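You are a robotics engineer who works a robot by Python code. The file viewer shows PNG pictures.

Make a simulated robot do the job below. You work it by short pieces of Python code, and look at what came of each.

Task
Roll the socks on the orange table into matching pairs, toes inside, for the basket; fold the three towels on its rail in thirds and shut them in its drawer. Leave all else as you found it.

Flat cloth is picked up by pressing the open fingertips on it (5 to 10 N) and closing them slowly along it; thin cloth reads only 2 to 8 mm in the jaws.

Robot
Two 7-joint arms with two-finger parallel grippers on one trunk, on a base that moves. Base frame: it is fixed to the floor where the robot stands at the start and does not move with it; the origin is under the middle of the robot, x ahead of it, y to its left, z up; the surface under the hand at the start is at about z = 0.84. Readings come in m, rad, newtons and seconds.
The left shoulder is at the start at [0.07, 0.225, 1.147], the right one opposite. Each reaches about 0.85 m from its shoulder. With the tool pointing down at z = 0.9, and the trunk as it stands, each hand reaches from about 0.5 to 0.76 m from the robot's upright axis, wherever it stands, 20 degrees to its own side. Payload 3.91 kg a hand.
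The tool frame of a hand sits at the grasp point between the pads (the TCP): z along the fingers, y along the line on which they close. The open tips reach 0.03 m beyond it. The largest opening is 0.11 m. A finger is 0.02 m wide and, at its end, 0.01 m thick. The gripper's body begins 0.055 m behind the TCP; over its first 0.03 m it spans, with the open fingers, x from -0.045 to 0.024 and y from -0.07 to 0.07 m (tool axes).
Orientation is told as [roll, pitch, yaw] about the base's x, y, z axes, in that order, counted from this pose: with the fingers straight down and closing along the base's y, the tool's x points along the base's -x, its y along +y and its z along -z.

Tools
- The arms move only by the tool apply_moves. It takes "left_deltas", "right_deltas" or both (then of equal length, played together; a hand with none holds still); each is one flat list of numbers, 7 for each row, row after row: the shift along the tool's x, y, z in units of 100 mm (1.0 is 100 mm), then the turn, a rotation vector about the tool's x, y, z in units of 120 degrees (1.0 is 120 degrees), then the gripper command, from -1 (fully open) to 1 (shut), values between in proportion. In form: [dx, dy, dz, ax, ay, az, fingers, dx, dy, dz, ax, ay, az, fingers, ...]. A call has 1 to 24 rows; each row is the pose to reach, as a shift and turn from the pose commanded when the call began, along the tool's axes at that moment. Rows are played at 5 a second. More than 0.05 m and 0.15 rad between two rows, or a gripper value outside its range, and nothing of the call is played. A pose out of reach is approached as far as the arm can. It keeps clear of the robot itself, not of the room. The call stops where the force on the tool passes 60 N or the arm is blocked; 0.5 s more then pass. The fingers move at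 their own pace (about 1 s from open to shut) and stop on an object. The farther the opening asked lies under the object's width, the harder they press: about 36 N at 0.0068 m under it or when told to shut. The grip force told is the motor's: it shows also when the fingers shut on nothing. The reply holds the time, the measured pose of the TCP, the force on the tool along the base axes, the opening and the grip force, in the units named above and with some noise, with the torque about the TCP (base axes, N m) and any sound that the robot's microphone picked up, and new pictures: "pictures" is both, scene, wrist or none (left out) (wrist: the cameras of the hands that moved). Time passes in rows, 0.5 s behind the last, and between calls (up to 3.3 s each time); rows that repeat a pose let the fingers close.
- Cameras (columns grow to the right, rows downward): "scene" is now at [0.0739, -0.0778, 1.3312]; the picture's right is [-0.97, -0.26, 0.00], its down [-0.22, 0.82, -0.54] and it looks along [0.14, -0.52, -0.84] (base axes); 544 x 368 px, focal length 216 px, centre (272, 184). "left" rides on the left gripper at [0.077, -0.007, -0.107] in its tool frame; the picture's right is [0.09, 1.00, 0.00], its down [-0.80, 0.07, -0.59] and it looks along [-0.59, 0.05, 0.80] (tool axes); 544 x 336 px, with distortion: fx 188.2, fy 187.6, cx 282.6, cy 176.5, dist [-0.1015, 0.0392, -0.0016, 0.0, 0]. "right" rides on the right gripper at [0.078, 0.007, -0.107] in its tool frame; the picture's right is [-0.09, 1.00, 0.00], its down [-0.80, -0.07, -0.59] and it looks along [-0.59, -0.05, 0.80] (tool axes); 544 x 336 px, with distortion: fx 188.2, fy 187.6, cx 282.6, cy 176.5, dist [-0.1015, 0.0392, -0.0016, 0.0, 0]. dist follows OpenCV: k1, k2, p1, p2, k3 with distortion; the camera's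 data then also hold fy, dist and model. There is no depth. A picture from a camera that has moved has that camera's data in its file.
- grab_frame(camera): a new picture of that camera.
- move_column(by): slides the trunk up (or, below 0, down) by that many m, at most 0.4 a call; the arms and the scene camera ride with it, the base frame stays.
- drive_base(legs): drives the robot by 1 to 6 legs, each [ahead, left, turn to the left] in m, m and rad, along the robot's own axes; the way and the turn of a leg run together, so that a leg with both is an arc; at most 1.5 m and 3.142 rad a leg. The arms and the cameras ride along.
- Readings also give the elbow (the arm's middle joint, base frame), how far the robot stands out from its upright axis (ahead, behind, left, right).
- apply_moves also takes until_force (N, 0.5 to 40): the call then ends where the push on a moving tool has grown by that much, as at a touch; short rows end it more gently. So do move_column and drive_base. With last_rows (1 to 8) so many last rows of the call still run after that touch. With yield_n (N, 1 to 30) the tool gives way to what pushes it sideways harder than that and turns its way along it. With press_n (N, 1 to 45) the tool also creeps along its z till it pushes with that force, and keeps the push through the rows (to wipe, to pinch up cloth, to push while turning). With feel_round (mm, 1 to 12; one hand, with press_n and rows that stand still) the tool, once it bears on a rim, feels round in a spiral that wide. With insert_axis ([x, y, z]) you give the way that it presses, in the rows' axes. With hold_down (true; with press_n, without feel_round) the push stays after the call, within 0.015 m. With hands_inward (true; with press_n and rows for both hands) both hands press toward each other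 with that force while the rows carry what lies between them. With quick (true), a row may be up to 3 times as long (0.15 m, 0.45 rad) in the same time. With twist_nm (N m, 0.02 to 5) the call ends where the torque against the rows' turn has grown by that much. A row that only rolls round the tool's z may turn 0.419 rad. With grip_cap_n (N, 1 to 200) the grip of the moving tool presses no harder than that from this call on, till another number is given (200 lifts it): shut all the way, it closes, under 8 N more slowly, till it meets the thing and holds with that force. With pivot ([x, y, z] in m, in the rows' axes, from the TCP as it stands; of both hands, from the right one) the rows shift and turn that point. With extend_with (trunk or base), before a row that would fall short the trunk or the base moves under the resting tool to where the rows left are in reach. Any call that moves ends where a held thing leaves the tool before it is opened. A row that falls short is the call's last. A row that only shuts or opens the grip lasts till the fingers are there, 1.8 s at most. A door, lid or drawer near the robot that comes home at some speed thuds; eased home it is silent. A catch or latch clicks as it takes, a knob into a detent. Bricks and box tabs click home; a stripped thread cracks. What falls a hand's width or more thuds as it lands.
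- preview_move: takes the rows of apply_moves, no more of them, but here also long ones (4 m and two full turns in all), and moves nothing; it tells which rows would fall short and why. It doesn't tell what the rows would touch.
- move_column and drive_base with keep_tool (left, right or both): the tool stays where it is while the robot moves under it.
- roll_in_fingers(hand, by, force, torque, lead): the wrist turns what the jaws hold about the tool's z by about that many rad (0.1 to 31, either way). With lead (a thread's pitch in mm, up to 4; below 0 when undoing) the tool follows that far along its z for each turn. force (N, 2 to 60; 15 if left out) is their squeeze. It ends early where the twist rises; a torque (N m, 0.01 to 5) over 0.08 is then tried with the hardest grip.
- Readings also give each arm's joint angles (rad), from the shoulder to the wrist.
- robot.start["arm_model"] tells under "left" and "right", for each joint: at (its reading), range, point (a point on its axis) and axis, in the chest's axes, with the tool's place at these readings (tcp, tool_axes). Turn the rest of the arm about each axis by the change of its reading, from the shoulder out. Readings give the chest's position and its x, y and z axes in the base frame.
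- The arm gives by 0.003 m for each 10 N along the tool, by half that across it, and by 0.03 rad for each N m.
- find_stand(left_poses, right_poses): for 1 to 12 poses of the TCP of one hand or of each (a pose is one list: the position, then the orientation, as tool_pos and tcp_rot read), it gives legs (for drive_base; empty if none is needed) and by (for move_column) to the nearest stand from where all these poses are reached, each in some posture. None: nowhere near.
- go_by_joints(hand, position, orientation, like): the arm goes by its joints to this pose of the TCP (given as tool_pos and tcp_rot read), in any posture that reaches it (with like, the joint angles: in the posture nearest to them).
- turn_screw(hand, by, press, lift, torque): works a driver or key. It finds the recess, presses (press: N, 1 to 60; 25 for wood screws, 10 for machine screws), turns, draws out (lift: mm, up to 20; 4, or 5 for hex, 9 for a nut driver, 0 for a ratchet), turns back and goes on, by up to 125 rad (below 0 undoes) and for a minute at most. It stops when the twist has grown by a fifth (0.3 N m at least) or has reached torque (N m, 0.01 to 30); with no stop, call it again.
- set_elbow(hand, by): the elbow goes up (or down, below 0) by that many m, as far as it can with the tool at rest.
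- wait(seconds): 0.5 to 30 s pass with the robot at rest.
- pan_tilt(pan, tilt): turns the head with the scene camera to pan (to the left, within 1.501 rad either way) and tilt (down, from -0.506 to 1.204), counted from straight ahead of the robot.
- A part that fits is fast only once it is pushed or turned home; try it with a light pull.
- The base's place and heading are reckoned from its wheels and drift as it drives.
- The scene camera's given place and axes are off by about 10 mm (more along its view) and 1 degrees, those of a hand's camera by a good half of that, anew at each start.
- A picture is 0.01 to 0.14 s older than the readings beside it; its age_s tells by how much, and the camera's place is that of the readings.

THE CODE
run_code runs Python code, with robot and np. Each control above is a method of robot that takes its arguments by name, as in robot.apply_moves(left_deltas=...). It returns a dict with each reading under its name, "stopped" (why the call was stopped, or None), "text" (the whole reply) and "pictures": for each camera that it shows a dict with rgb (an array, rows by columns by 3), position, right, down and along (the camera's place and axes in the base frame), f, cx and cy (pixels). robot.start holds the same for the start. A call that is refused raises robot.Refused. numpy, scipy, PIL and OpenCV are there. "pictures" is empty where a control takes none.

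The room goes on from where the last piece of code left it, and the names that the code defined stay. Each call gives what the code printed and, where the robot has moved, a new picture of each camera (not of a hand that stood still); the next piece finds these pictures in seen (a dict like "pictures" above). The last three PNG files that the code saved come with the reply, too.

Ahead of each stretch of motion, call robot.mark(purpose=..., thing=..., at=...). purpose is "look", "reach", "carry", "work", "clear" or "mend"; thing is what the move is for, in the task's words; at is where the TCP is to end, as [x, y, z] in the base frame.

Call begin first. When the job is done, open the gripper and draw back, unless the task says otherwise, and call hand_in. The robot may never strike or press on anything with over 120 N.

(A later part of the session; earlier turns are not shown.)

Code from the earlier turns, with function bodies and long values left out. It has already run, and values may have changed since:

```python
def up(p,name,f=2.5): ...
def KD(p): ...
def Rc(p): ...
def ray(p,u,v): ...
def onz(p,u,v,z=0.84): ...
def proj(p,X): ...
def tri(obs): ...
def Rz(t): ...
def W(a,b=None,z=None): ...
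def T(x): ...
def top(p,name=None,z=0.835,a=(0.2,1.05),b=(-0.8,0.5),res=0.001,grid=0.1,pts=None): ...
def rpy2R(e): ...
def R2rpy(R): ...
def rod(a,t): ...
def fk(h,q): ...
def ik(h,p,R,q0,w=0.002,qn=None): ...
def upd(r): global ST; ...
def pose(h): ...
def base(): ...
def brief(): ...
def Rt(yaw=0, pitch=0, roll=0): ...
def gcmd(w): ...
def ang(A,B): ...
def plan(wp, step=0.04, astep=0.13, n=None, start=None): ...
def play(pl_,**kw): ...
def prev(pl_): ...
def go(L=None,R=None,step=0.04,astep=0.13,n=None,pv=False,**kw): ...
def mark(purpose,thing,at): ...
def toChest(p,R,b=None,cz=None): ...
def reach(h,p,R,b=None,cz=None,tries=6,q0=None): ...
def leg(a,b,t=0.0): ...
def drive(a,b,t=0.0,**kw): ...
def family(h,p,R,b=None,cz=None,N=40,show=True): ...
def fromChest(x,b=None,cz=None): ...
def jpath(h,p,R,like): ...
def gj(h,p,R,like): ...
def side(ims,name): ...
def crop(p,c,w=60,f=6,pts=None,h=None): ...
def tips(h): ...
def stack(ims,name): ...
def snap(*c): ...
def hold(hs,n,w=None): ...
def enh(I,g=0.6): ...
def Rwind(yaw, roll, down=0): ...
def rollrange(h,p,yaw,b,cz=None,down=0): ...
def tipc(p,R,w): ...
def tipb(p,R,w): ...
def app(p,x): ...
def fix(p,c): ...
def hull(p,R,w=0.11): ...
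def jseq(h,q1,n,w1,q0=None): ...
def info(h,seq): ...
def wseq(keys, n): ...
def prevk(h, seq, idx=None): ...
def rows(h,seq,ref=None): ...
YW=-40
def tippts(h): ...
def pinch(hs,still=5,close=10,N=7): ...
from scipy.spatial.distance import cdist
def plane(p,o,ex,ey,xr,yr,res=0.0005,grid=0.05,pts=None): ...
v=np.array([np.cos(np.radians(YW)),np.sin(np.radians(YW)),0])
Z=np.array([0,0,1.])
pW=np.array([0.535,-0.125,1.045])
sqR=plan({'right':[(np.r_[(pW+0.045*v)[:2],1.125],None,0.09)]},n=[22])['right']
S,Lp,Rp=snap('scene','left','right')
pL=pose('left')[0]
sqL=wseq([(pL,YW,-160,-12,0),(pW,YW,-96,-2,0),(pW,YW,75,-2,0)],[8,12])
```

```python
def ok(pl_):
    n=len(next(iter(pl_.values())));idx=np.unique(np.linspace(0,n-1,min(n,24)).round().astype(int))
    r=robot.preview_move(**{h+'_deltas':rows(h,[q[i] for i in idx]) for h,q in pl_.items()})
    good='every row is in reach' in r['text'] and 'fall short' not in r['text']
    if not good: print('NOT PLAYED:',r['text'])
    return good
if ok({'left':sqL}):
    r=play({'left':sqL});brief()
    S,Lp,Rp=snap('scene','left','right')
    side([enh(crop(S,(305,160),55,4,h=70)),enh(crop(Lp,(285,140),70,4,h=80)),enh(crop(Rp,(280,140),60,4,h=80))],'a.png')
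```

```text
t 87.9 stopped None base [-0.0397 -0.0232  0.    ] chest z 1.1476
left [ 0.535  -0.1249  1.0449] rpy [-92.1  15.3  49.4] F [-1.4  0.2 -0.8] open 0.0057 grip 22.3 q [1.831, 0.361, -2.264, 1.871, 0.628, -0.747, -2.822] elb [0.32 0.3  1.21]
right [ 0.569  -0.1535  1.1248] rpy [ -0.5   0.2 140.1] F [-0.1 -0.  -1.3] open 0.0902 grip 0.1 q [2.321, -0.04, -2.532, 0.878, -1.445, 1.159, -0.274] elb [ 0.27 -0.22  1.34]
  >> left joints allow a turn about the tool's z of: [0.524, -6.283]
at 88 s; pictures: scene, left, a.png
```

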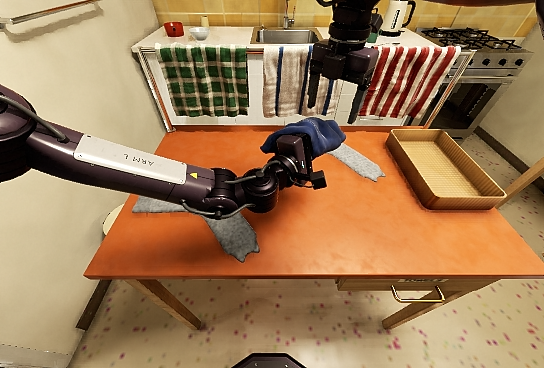

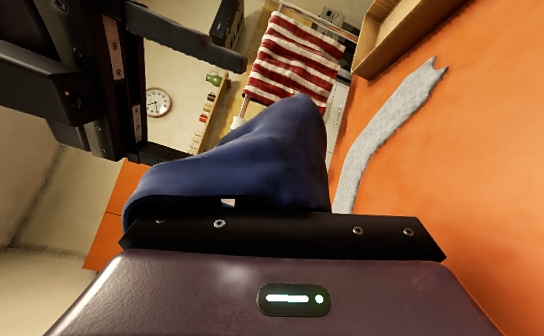

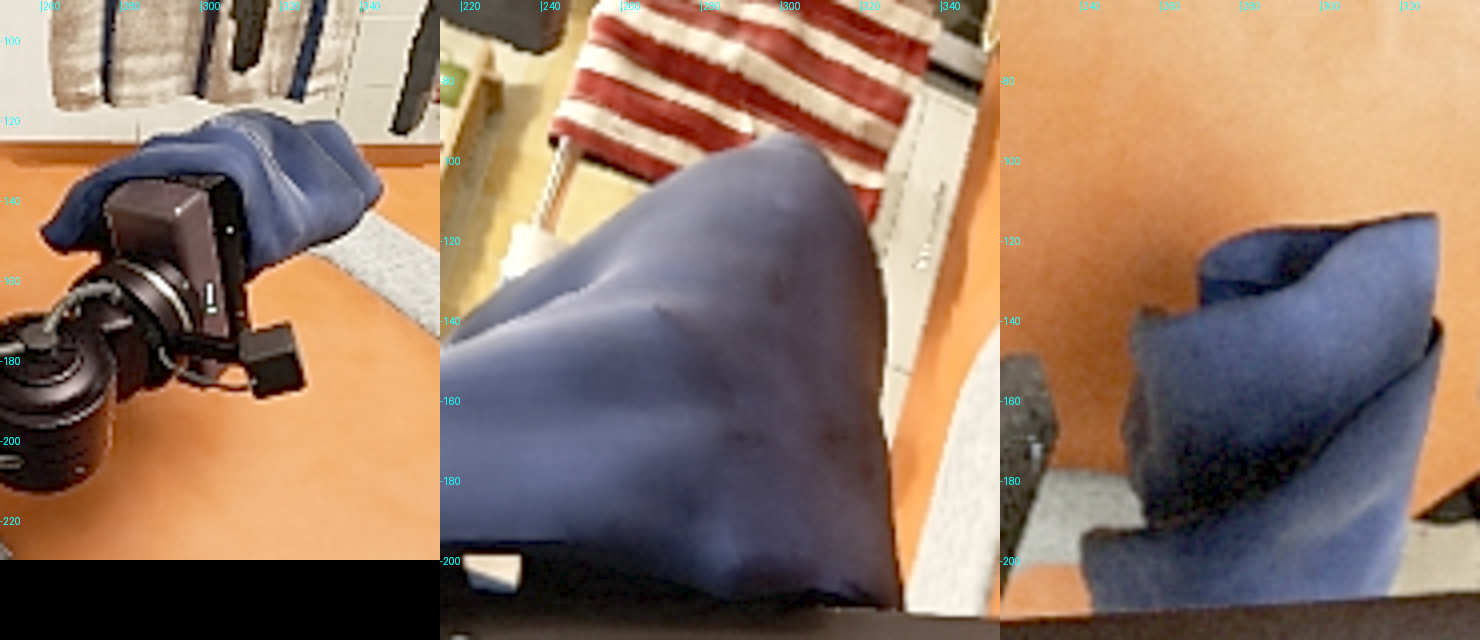

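```python
enh(crop(S,(303,150),55,10,h=45),0.7).save('a.png');enh(crop(Rp,(290,165),70,7,h=65),0.6).save('b.png');enh(crop(Lp,(230,150),120,5,h=80),0.6).save('c.png')
```

```text
at 88 s; pictures: a.png, b.png, c.png
```

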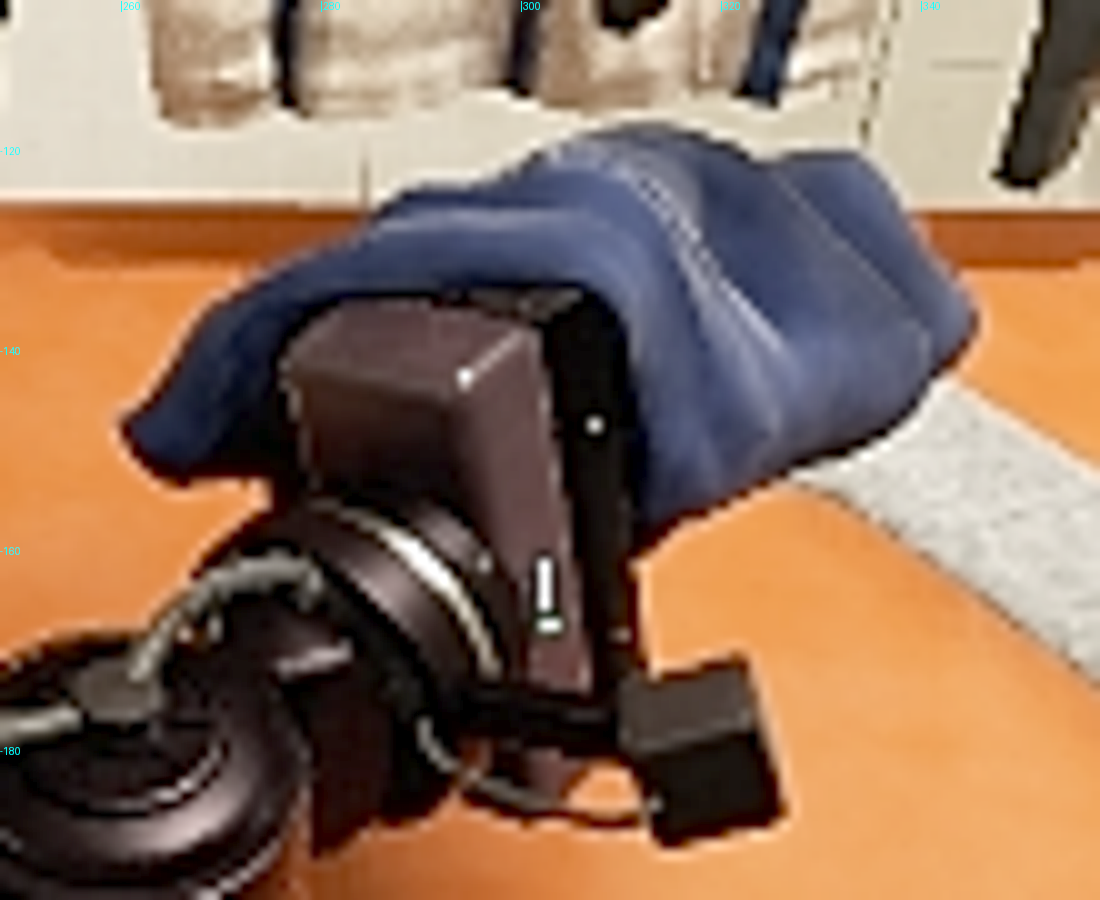

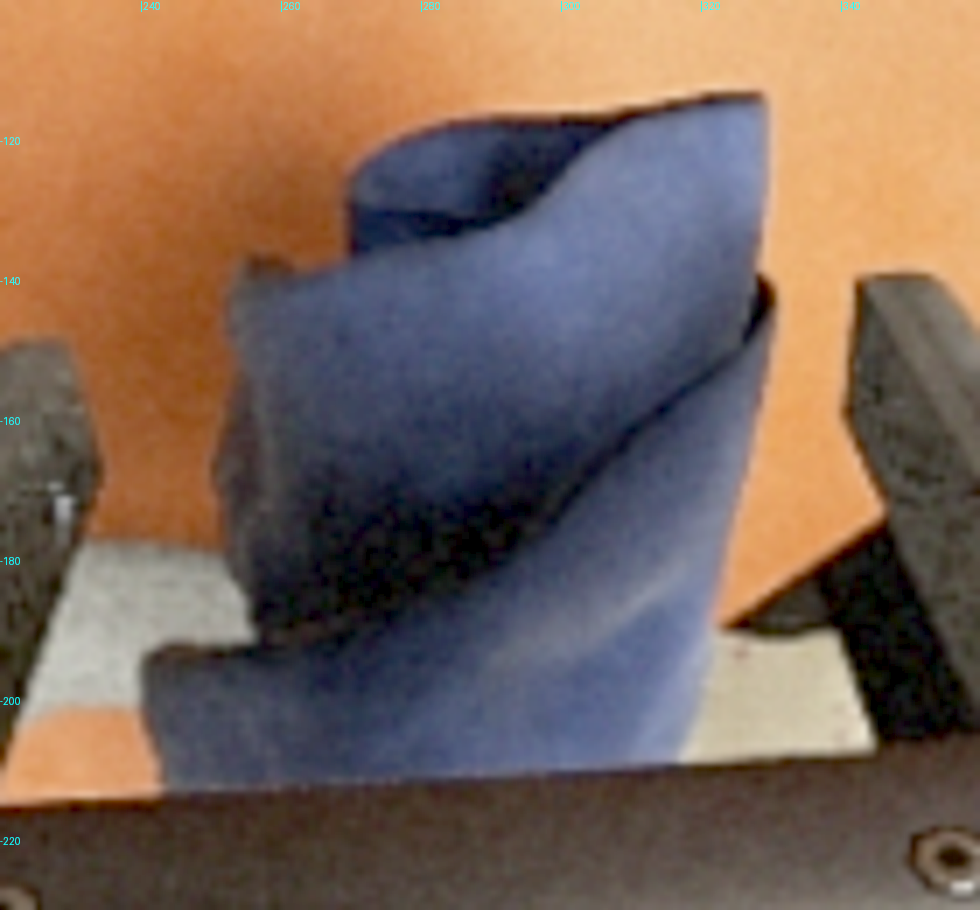

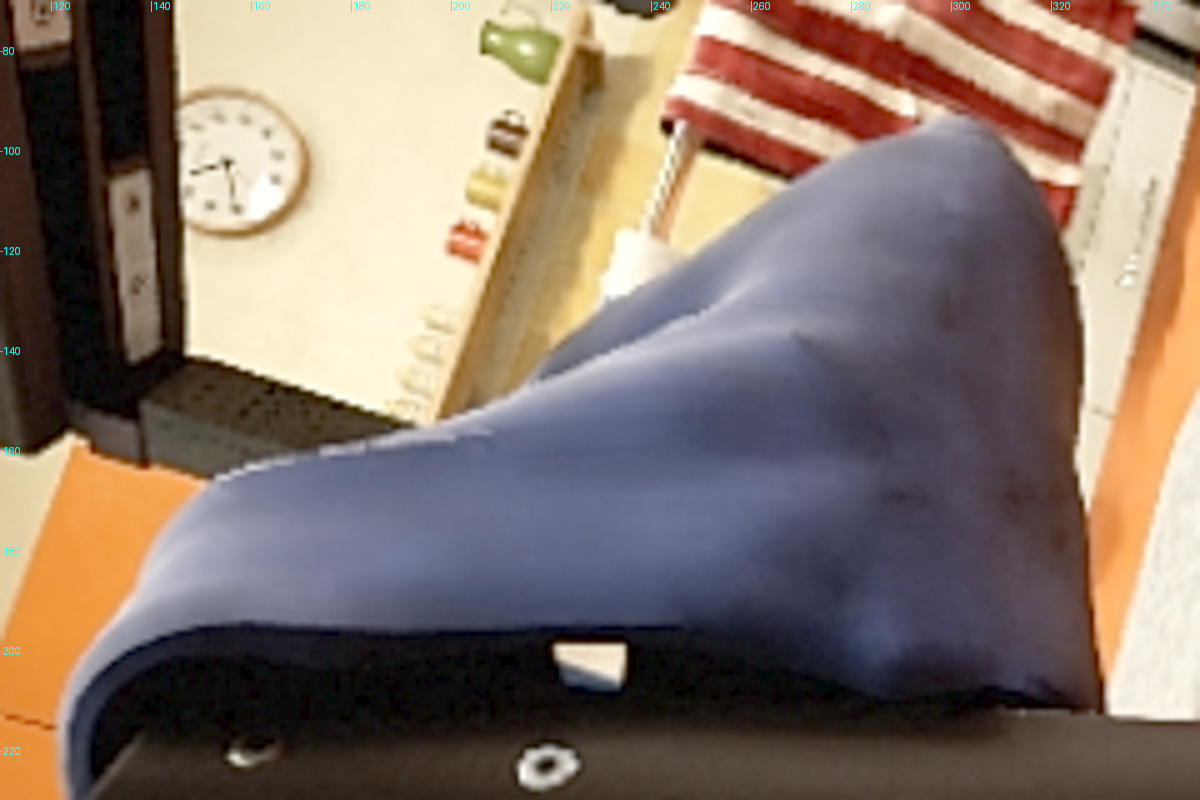

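```python
pL=pose('left')[0];pR=pose('right')[0]
Y2=-72;v=np.array([np.cos(np.radians(Y2)),np.sin(np.radians(Y2)),0]);u=np.array([-v[1],v[0],0])
pW=np.array([0.48,-0.09,1.17])
print(np.degrees(ang(Rwind(Y2+180,Y2+180+40,89.99),pose('right')[1])))
sqL=wseq([(pL,YW,75,-2,0),((0.51,-0.10,1.08),YW-10,0,0,0),(pW,Y2,-170,0,0)],[10,22])
pRw=pW+0.09*v+0.025*u;pRw[2]=0.985
sqR=wseq([(pR,Y2+180,Y2+220,89.99,0.09),((0.53,-0.25,1.09),Y2+180,110,65,0.09),((0.49,-0.25,1.0),Y2+180,30,15,0.09),(pRw,Y2+180,0,0,0.09)],[8,17,7])
info('left',sqL);info('right',sqR);print(min(cdist(hull(*a),hull(*b)).min() for a,b in zip(sqL,sqR)))
prev({'left':sqL,'right':sqR})
```

```text
0.5485495812308533
left 32 max step 0.005 max turn 0.136 lowest 0.963
right 32 max step 0.018 max turn 0.099 lowest 0.935
0.029016373021484517
32 rows; every row is in reach
at 92 s; pictures: scene
```

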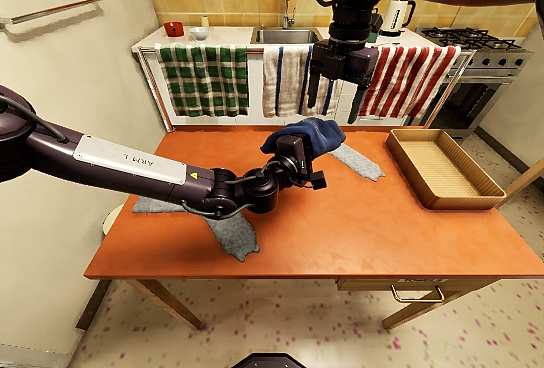

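```python
sqL=wseq([(pL,YW,75,-2,0),((0.515,-0.105,1.055),YW-8,0,0,0),(pW,Y2,-170,0,0)],[10,22])
sqR=wseq([(pR,Y2+180,Y2+220,89.99,0.09),((0.54,-0.26,1.11),Y2+180,115,65,0.09),((0.52,-0.25,1.01),Y2+180,30,15,0.09),(pRw,Y2+180,0,0,0.09)],[7,17,8])
print(min(cdist(hull(*a),hull(*b)).min() for a,b in zip(sqL,sqR)))
mark('mend','legs of the blue socks, off the gripper body',pW)
if ok({'left':sqL,'right':sqR}):
    r=play({'left':sqL,'right':sqR});brief()
    S,Lp,Rp=snap('scene','left','right')
    side([enh(crop(S,(300,140),80,4,h=90)),enh(crop(Rp,(285,110),80,4,h=110))],'a.png')
```

```text
0.043156565119858936
t 99.6 stopped None base [-0.0397 -0.0232  0.    ] chest z 1.1421
left [ 0.4796 -0.0896  1.1707] rpy [  89.   -80.1 -161. ] F [-0.2  0.2 -2.6] open 0.0055 grip 21.6 q [1.421, 0.81, -1.279, 1.984, -0.211, 0.096, 1.372] elb [0.25 0.41 1.12]
right [ 0.5317 -0.167   0.9849] rpy [128.6  89.8  56.7] F [ 1.3 -1.7 -0.9] open 0.0902 grip 0.0 q [1.391, 0.777, -1.674, 1.112, -0.274, 1.543, -2.112] elb [ 0.26 -0.44  1.1 ]
  >> left joints allow a turn about the tool's z of: [4.887, -2.094]
  >> right joints allow a turn about the tool's z of: [5.061, -1.92]
at 100 s; pictures: scene, right, left, a.png
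```

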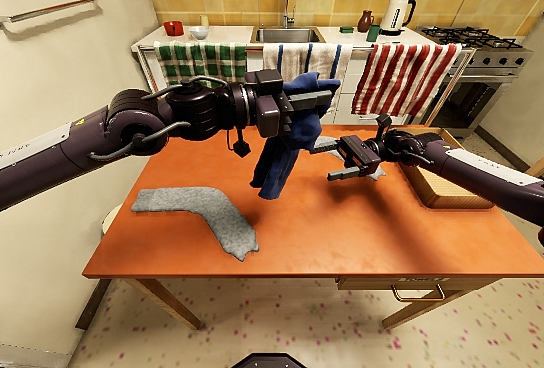

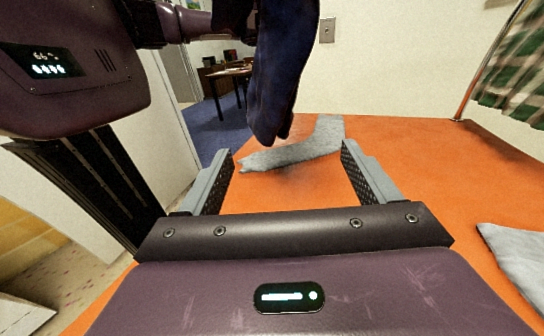

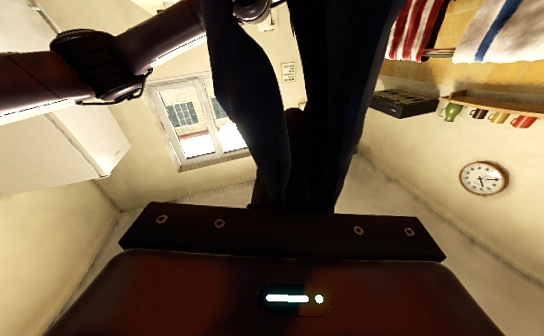

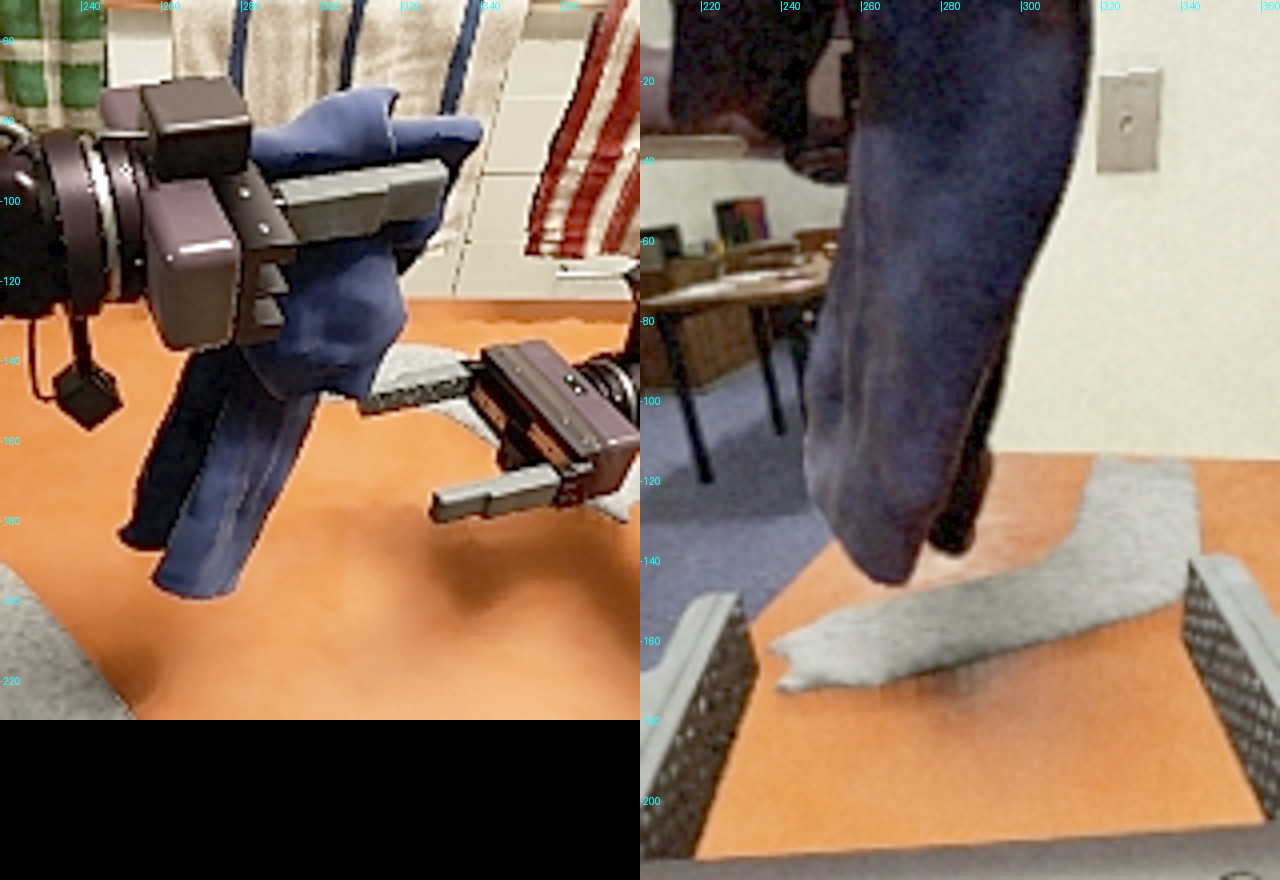

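```python
def uvz(X): d=T(X)-pW;return np.array([d@u,d@v,T(X)[2]])
for n,o in dict(near_out=[(S,278,197),(Rp,268,145)],near_in=[(S,258,194),(Rp,247,125)],far=[(S,251,184),(Rp,284,137)],far2=[(S,258,186),(Rp,284,137)]).items():
    X,e=tri(o);print(n,uvz(X),e)
side([enh(plane(S,np.r_[pW[:2],0]+0.01*u,v,Z,(-0.2,0.12),(0.84,1.22),res=0.0006)),enh(plane(Rp,np.r_[pW[:2],0]-0.06*v,u,Z,(-0.12,0.12),(0.84,1.22),res=0.0006))],'a.png')
```

```text
near_out [-0.0086 -0.0561  0.9398] [array([-0.7, -0.9]), array([-1.3,  1.2])]
near_in [-0.0306 -0.0999  0.9693] [array([3.8, 5.2]), array([ 5.9, -6.4])]
far [ 0.0266 -0.1036  0.9426] [array([3.2, 5.2]), array([ 5.9, -6.8])]
far2 [ 0.0227 -0.0905  0.9433] [array([1.8, 3. ]), array([ 3.5, -3.9])]
at 100 s; pictures: a.png
```

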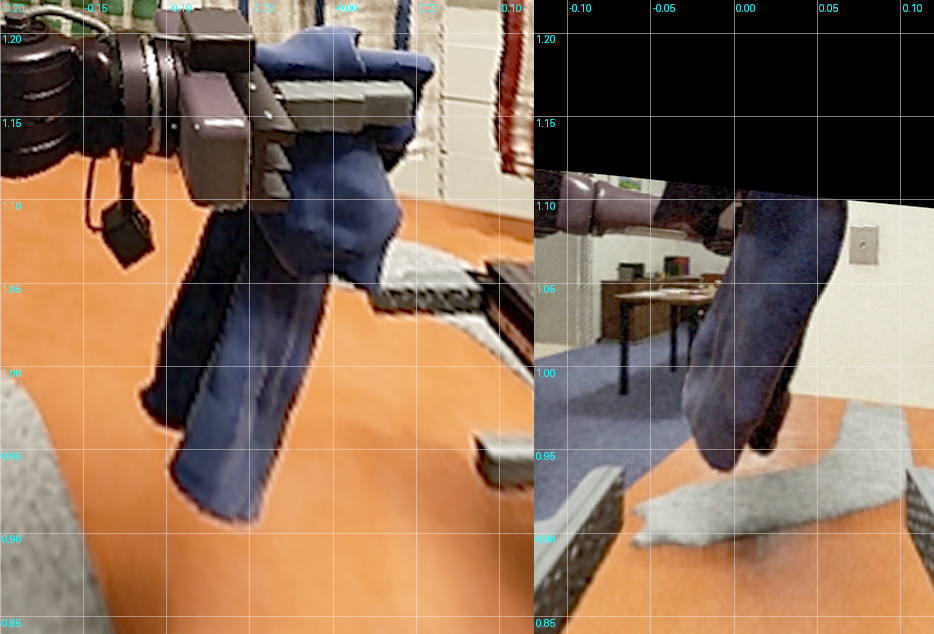

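```python
def PW(du,dv,z): q=pW+du*u+dv*v;q[2]=z;return q
YR=Y2+180;pR=pose('right')[0]
sq=wseq([(pR,YR,0,0,0.09),(PW(0.002,0.02,0.975),YR,0,0,0.10),(PW(0.0,-0.078,0.973),YR,0,0,0.10)],[3,4])
mark('reach','cuffs of the blue socks',sq[-1][0])
if ok({'right':sq}):
    r=play({'right':sq})
    S,Lp,Rp=snap('scene','left','right')
    side([enh(crop(S,(290,160),70,4,h=70)),enh(crop(Rp,(285,130),80,4,h=90))],'a.png');brief()
```

```text
t 102.4 stopped None base [-0.0397 -0.0232  0.    ] chest z 1.1428
left [ 0.4798 -0.0891  1.1705] rpy [  89.3  -80.  -161.2] F [-0.1 -0.5 -1.8] open 0.0055 grip 21.6 q [1.419, 0.812, -1.281, 1.983, -0.209, 0.096, 1.368] elb [0.25 0.41 1.12]
right [ 0.4571 -0.0165  0.9722] rpy [ 37.8  89.8 -34.2] F [ 1.8 -0.4 -2. ] open 0.1005 grip 0.0 q [1.234, 0.737, -1.517, 1.513, -0.29, 1.08, -2.108] elb [ 0.26 -0.43  1.07]
  >> right joints allow a turn about the tool's z of: [5.76, -1.92]
at 102 s; pictures: scene, right, a.png
```

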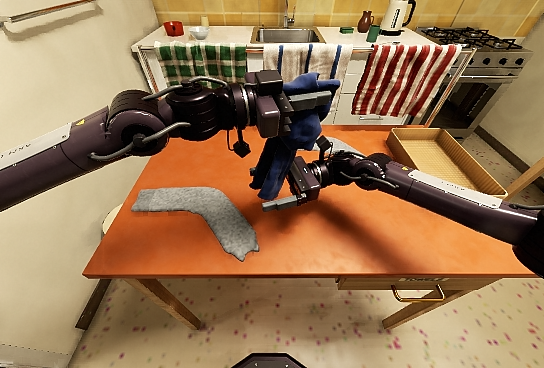

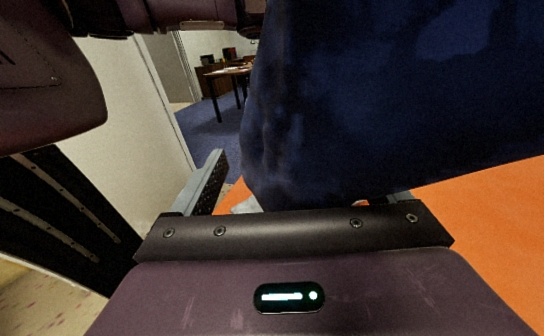

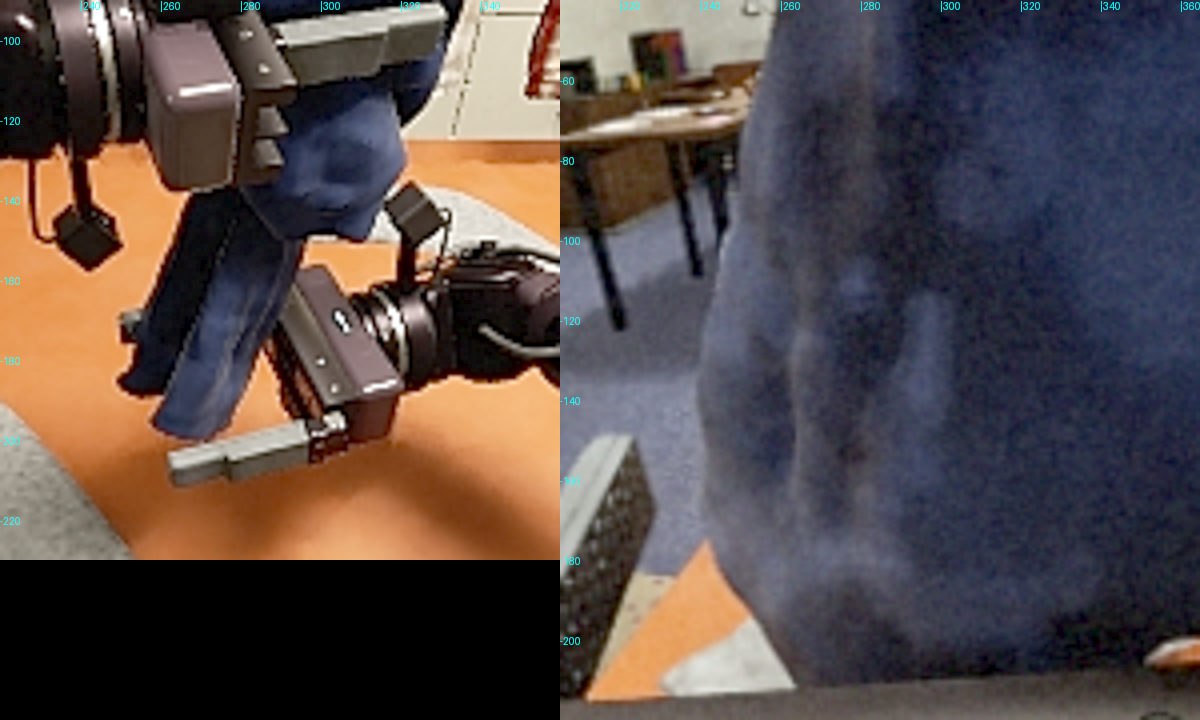

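```python
mark('work','blue socks, rolled up with the cuffs held straight',PW(0.02,0.012,0.975))
pR=pose('right')[0];pL=pose('left')[0]
sqR=wseq([(pR,YR,0,0,0.10),(pR,YR,0,0,0.0),(pR,YR,0,0,0.0),(PW(0.02,0.012,0.972),YR,0,0,0)],[6,3,5])
r=play({'right':sqR});brief()
S0,=snap('scene')
pR=pose('right')[0]
sqL=wseq([(pL,Y2,-170,0,0),(PW(0,0,1.122),Y2,-50,0,0)],[15])
sqR=wseq([(pR,YR,0,0,0),(PW(0.02,0.012,0.977),YR,0,0,0)],[15])
if ok({'left':sqL,'right':sqR}):
    r=play({'left':sqL,'right':sqR});brief()
S,Lp,Rp=snap('scene','left','right')
side([enh(crop(S0,(300,145),60,5,h=70)),enh(crop(S,(300,155),60,5,h=70))],'a.png')
```

```text
t 107.0 stopped None base [-0.0397 -0.0232  0.    ] chest z 1.1428
left [ 0.4797 -0.0895  1.1704] rpy [  89.4  -80.  -161.4] F [-0.6 -0.  -2.7] open 0.0055 grip 21.3 q [1.419, 0.812, -1.281, 1.983, -0.208, 0.096, 1.368] elb [0.25 0.41 1.12]
right [ 0.5023 -0.0947  0.9726] rpy [ -59.7   89.8 -131.6] F [ 0.7  0.5 -0.3] open 0.0044 grip 34.7 q [1.314, 0.763, -1.588, 1.3, -0.312, 1.328, -2.135] elb [ 0.26 -0.44  1.08]
  >> right joints allow a turn about the tool's z of: [5.934, -2.269]
t 110.4 stopped None base [-0.0397 -0.0232  0.    ] chest z 1.1424
left [ 0.4796 -0.0899  1.1216] rpy [  90.4   39.9 -161.6] F [ 0.   0.5 -0.8] open 0.0055 grip 21.7 q [1.593, 0.831, -1.669, 1.988, 0.086, 0.099, -0.717] elb [0.25 0.41 1.15]
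right [ 0.5023 -0.0957  0.9769] rpy [ -70.3   89.8 -142.1] F [ 1.1 -0.4 -2. ] open 0.0044 grip 34.9 q [1.319, 0.77, -1.583, 1.307, -0.316, 1.326, -2.129] elb [ 0.26 -0.44  1.08]
  >> left joints allow a turn about the tool's z of: [2.618, -4.363]
  >> right joints allow a turn about the tool's z of: [5.934, -2.269]
at 111 s; pictures: scene, right, left, a.png
```

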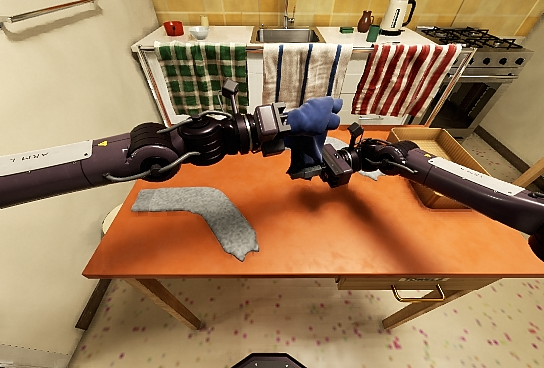

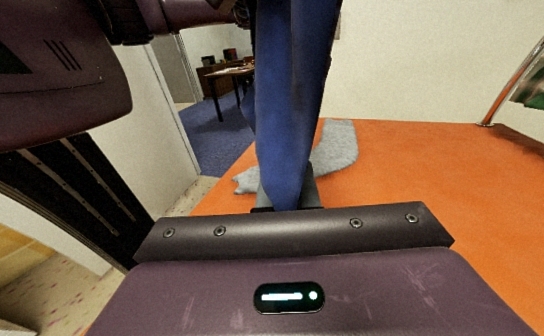

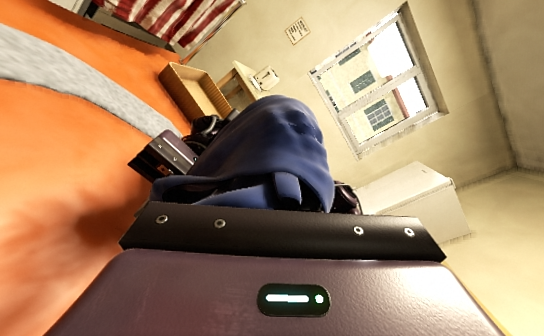

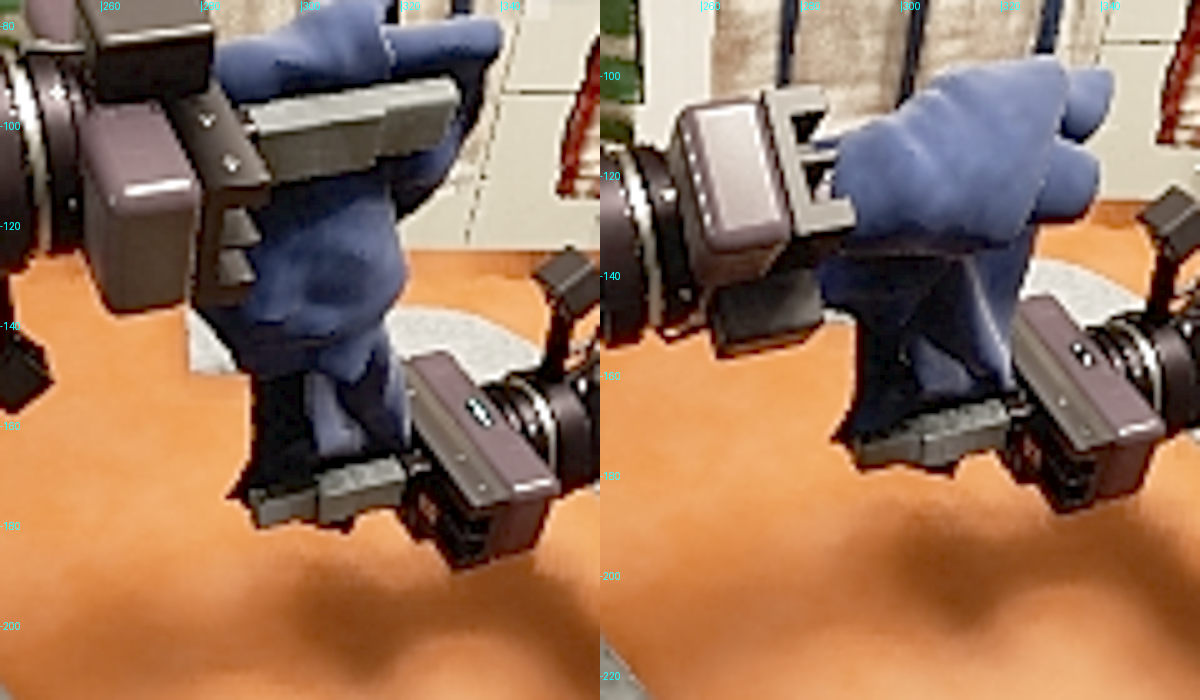

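```python
pR=pose('right')[0];pL=pose('left')[0]
sqL=wseq([(pL,Y2,-50,0,0),(PW(0,0,1.072),Y2,88,0,0)],[17])
sqR=wseq([(pR,YR,0,0,0),(PW(0.022,0.027,0.978),YR,0,0,0),(PW(0.018,0.027,0.986),YR,10,0,0)],[5,12])
if ok({'left':sqL,'right':sqR}):
    r=play({'left':sqL,'right':sqR});brief()
S,Lp,Rp=snap('scene','left','right')
side([enh(crop(S,(305,155),50,6,h=55)),enh(crop(Rp,(285,110),90,3,h=110)),enh(crop(Lp,(310,140),70,3,h=90))],'a.png')
```

```text
t 118.1 stopped None base [-0.0397 -0.0232  0.    ] chest z 1.1434
left [ 0.4803 -0.0906  1.0723] rpy [-89.8   2.   18.1] F [-0.1 -0.7 -1.3] open 0.0055 grip 22.3 q [1.923, 0.672, -2.26, 1.944, 0.531, 0.054, -3.018] elb [0.27 0.38 1.22]
right [ 0.5059 -0.1101  0.9858] rpy [ -90.1   80.3 -162.3] F [ 2.1  1.1 -2.1] open 0.0044 grip 34.6 q [1.326, 0.787, -1.557, 1.293, -0.389, 1.353, -2.007] elb [ 0.25 -0.45  1.09]
  >> left joints allow a turn about the tool's z of: [0.0, -6.283]
  >> right joints allow a turn about the tool's z of: [5.76, -2.443]
at 118 s; pictures: scene, right, left, a.png
```

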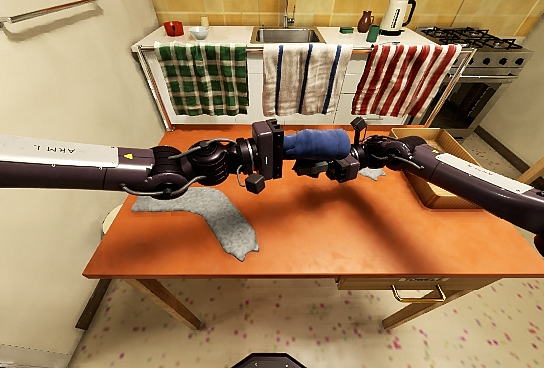

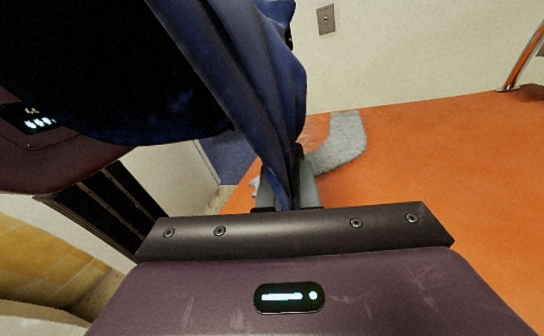

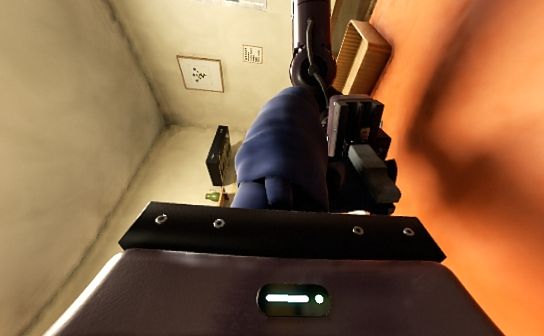

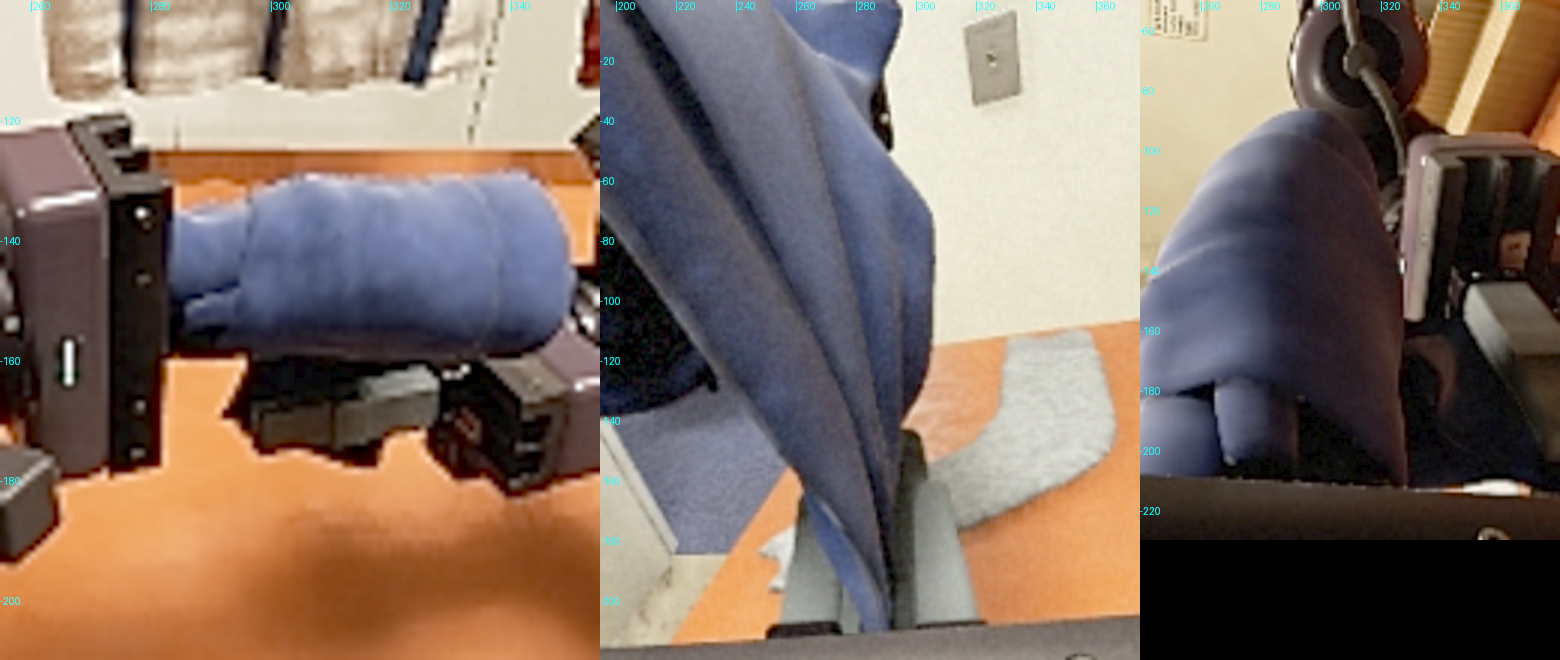

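```python
pR=pose('right')[0];zA=1.072
sqR=wseq([(pR,YR,10,0,0),(PW(0.016,0.03,0.988),YR,10,0,0.10),(PW(0.012,0.033,1.0),YR,8,0,0.10),(PW(0.0,0.037,zA),YR,15,0,0.10),(PW(0,0.037,zA),YR,100,0,0.075),(PW(0,0.045,zA),YR,170,0,0.058)],[5,1,4,11,9])
info('right',sqR)
mark('work','cuffs of the blue socks, wrapped round the roll',sqR[-1][0])
if ok({'right':sqR}):
    r=play({'right':sqR});brief()
S,Lp,Rp=snap('scene','left','right')
side([enh(crop(S,(310,150),50,6,h=55)),enh(crop(Rp,(285,130),90,3,h=110),0.5),enh(crop(Lp,(310,140),70,3,h=90))],'a.png')
```

```text
right 30 max step 0.024 max turn 0.136 lowest 0.929
t 127.2 stopped None base [-0.0397 -0.0232  0.    ] chest z 1.1425
left [ 0.4809 -0.0902  1.0725] rpy [-89.8   2.1  18.2] F [ 0.3 -0.3  0. ] open 0.0055 grip 22.0 q [1.923, 0.675, -2.258, 1.944, 0.527, 0.054, -3.014] elb [0.27 0.38 1.22]
right [ 0.4939 -0.1325  1.0712] rpy [ -88.8  -80.1 -162.8] F [ 0.3 -1.6 -2.3] open 0.057 grip 0.2 q [1.304, 0.768, -1.122, 1.257, -1.236, 1.264, 0.33] elb [ 0.26 -0.44  1.09]
  >> right joints allow a turn about the tool's z of: [2.793, -5.236]
at 128 s; pictures: scene, right, a.png
```

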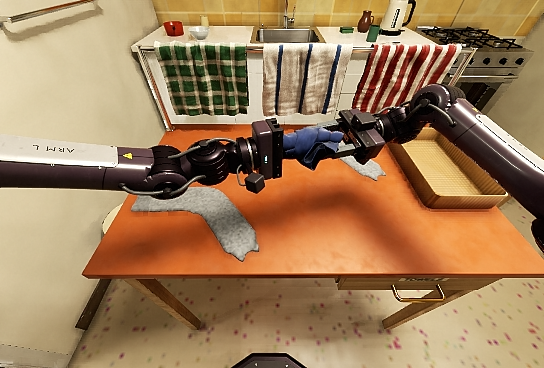

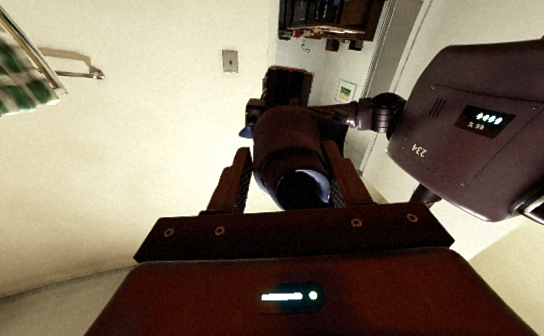

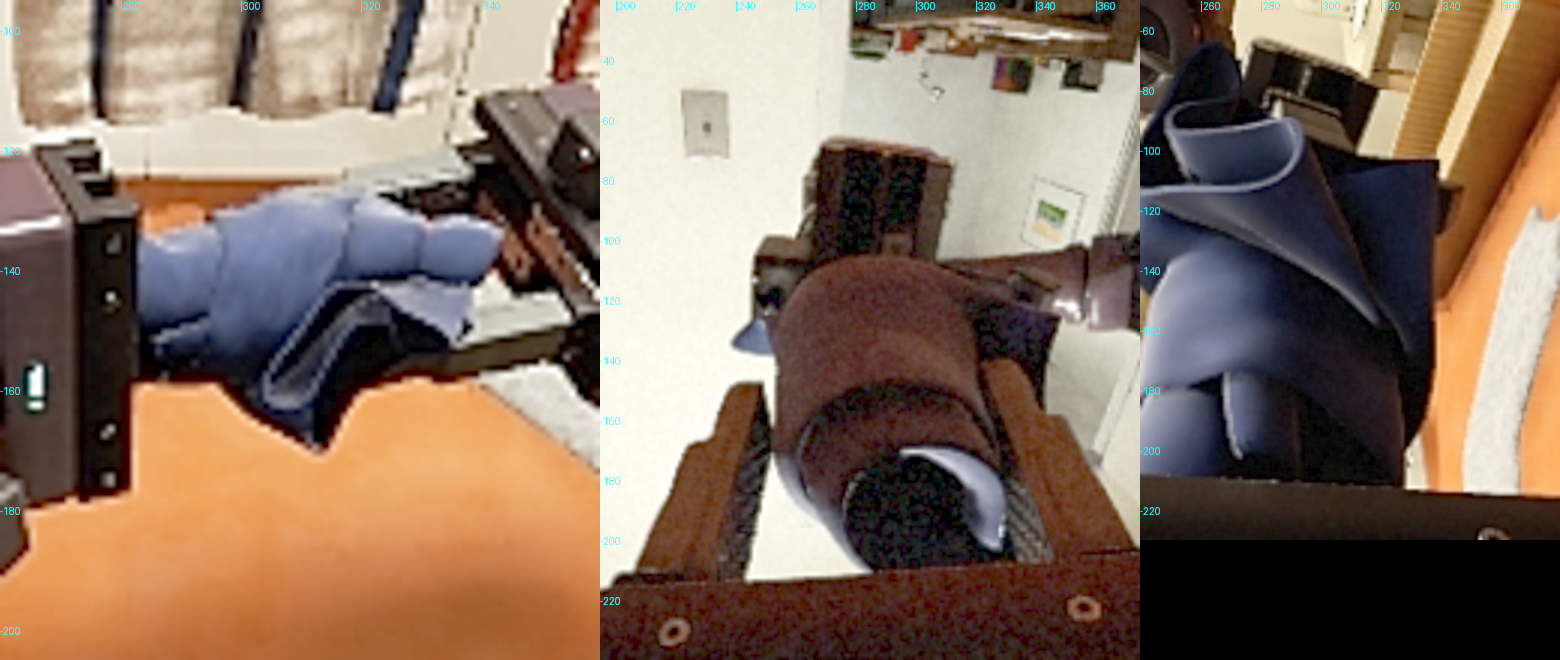

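```python
mark('reach','blue sock roll',pose('right')[0])
go(R=[(None,None,0),(None,None,0)],n=[5,4],grip_cap_n=4);brief()
pL=pose('left')[0]
mark('clear','core of the blue sock roll',pL-0.025*v)
go(L=[(None,None,0.011),(None,None,0.011),(pL-0.025*v,None,0.011)],n=[1,3,5]);brief()
S,Lp,Rp=snap('scene','left','right')
side([enh(crop(S,(305,150),50,6,h=55)),enh(crop(Rp,(285,130),90,3,h=110),0.5),enh(crop(Lp,(300,140),70,3,h=90))],'a.png')
```

```text
t 130.2 stopped None base [-0.0397 -0.0232  0.    ] chest z 1.1425
left [ 0.4821 -0.09    1.0726] rpy [-89.9   1.8  17.9] F [ 2.1 -0.1 -0.9] open 0.0055 grip 21.6 q [1.922, 0.674, -2.258, 1.937, 0.531, 0.063, -3.018] elb [0.27 0.38 1.22]
right [ 0.494  -0.1327  1.0717] rpy [ -88.6  -80.1 -163. ] F [-2.6 -1.6 -1.9] open 0.0446 grip 3.2 q [1.306, 0.766, -1.124, 1.257, -1.237, 1.265, 0.328] elb [ 0.26 -0.44  1.09]
  >> right joints allow a turn about the tool's z of: [2.793, -5.236]
t 134.4 stopped None base [-0.0397 -0.0232  0.    ] chest z 1.1426
left [ 0.4735 -0.0661  1.0723] rpy [-89.9   1.8  18.2] F [ 0.9  0.8 -0.4] open 0.0103 grip 0.0 q [1.99, 0.726, -2.351, 1.991, 0.576, 0.084, -3.019] elb [0.25 0.39 1.23]
right [ 0.4934 -0.1326  1.0721] rpy [ -88.8  -80.1 -163. ] F [-0.6 -3.4 -1.1] open 0.0262 grip 3.2 q [1.299, 0.768, -1.112, 1.26, -1.237, 1.258, 0.332] elb [ 0.26 -0.44  1.09]
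  >> left joints allow a turn about the tool's z of: [0.0, -6.283]
at 135 s; pictures: scene, right, left, a.png
```

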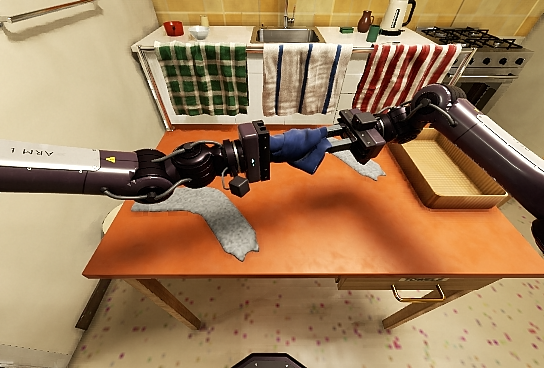

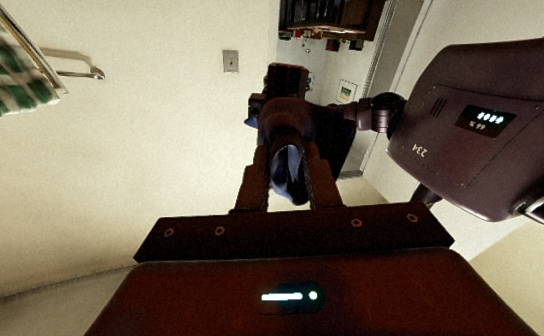

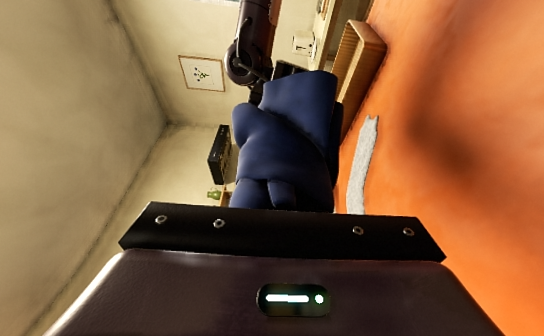

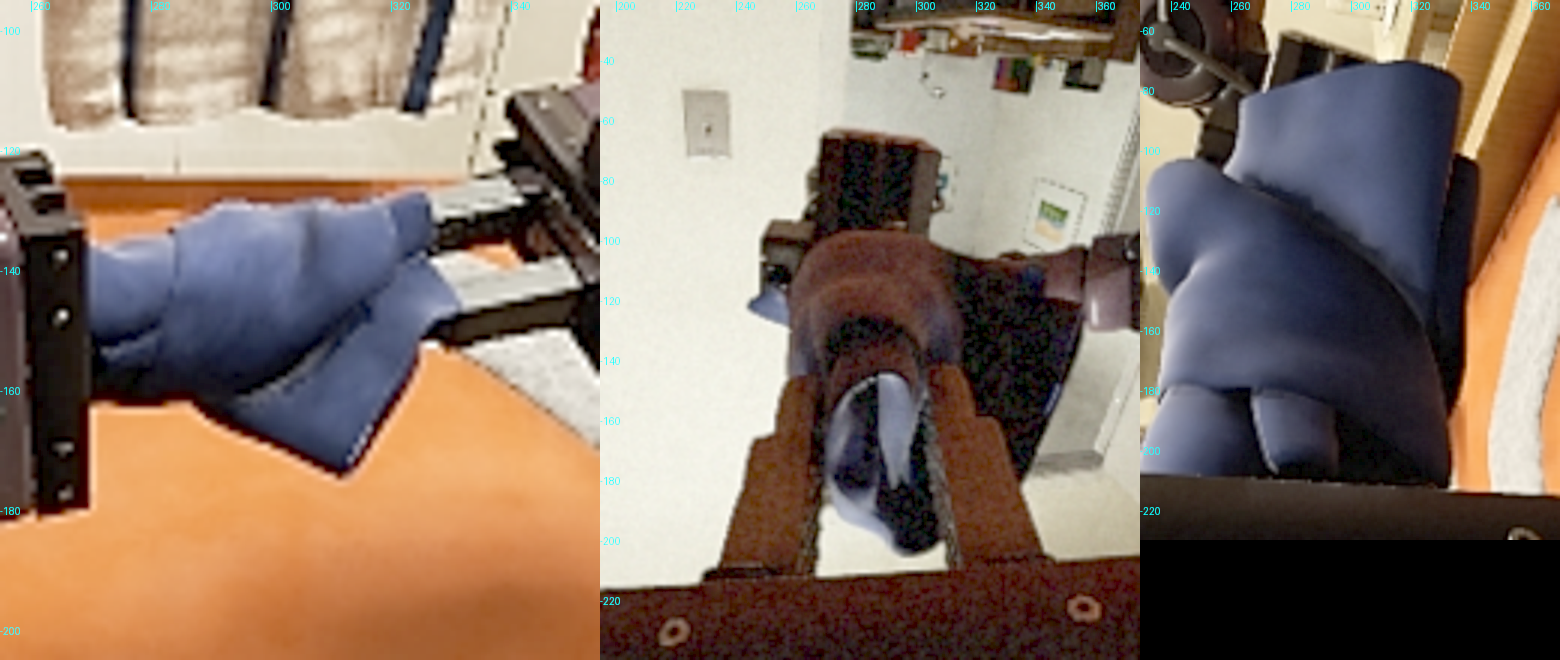

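```python
mark('mend','blue sock roll, freed from the left fingers',pose('left')[0]-0.02*v)
go(L=[(None,None,0.022),(None,None,0.022),(None,None,0.011),(None,None,0.011)],n=[1,2,1,1])
pR=pose('right')[0]
go(R=[(pR-0.006*v,None,0),(None,None,0)],n=[2,4],grip_cap_n=200);brief()
pL=pose('left')[0]
go(L=[(pL-0.02*v,None,0.011)],n=[5]);brief()
S,Lp,Rp=snap('scene','left','right')
side([enh(crop(S,(300,150),50,6,h=55)),enh(crop(Rp,(285,130),90,3,h=110),0.5),enh(crop(Lp,(300,140),70,3,h=90))],'a.png')
```

```text
t 138.5 stopped None base [-0.0397 -0.0232  0.    ] chest z 1.1426
left [ 0.473  -0.0642  1.0719] rpy [-89.8   2.   18.1] F [-2.6  7.8 -1.7] open 0.0108 grip 0.5 q [1.991, 0.733, -2.354, 1.995, 0.574, 0.089, -3.019] elb [0.25 0.39 1.23]
right [ 0.4934 -0.1293  1.072 ] rpy [ -88.2  -79.9 -163.7] F [ 5.2 -9.1 -2.3] open 0.0084 grip 33.5 q [1.286, 0.764, -1.093, 1.269, -1.232, 1.241, 0.34] elb [ 0.26 -0.44  1.09]
  >> right joints allow a turn about the tool's z of: [2.793, -5.236]
t 139.8 stopped None base [-0.0397 -0.0232  0.    ] chest z 1.1422
left [ 0.4662 -0.049   1.0724] rpy [-89.8   2.   17.9] F [ 0.3 -2.9 -2.3] open 0.0106 grip 0.0 q [2.049, 0.757, -2.429, 2.026, 0.613, 0.11, -3.014] elb [0.24 0.4  1.23]
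right [ 0.492  -0.1245  1.0724] rpy [ -88.6  -79.8 -163.2] F [ 0.5  2.8 -0.7] open 0.0082 grip 33.1 q [1.272, 0.759, -1.073, 1.279, -1.227, 1.227, 0.353] elb [ 0.26 -0.44  1.08]
  >> left joints allow a turn about the tool's z of: [0.0, -6.283]
at 140 s; pictures: scene, right, left, a.png
```

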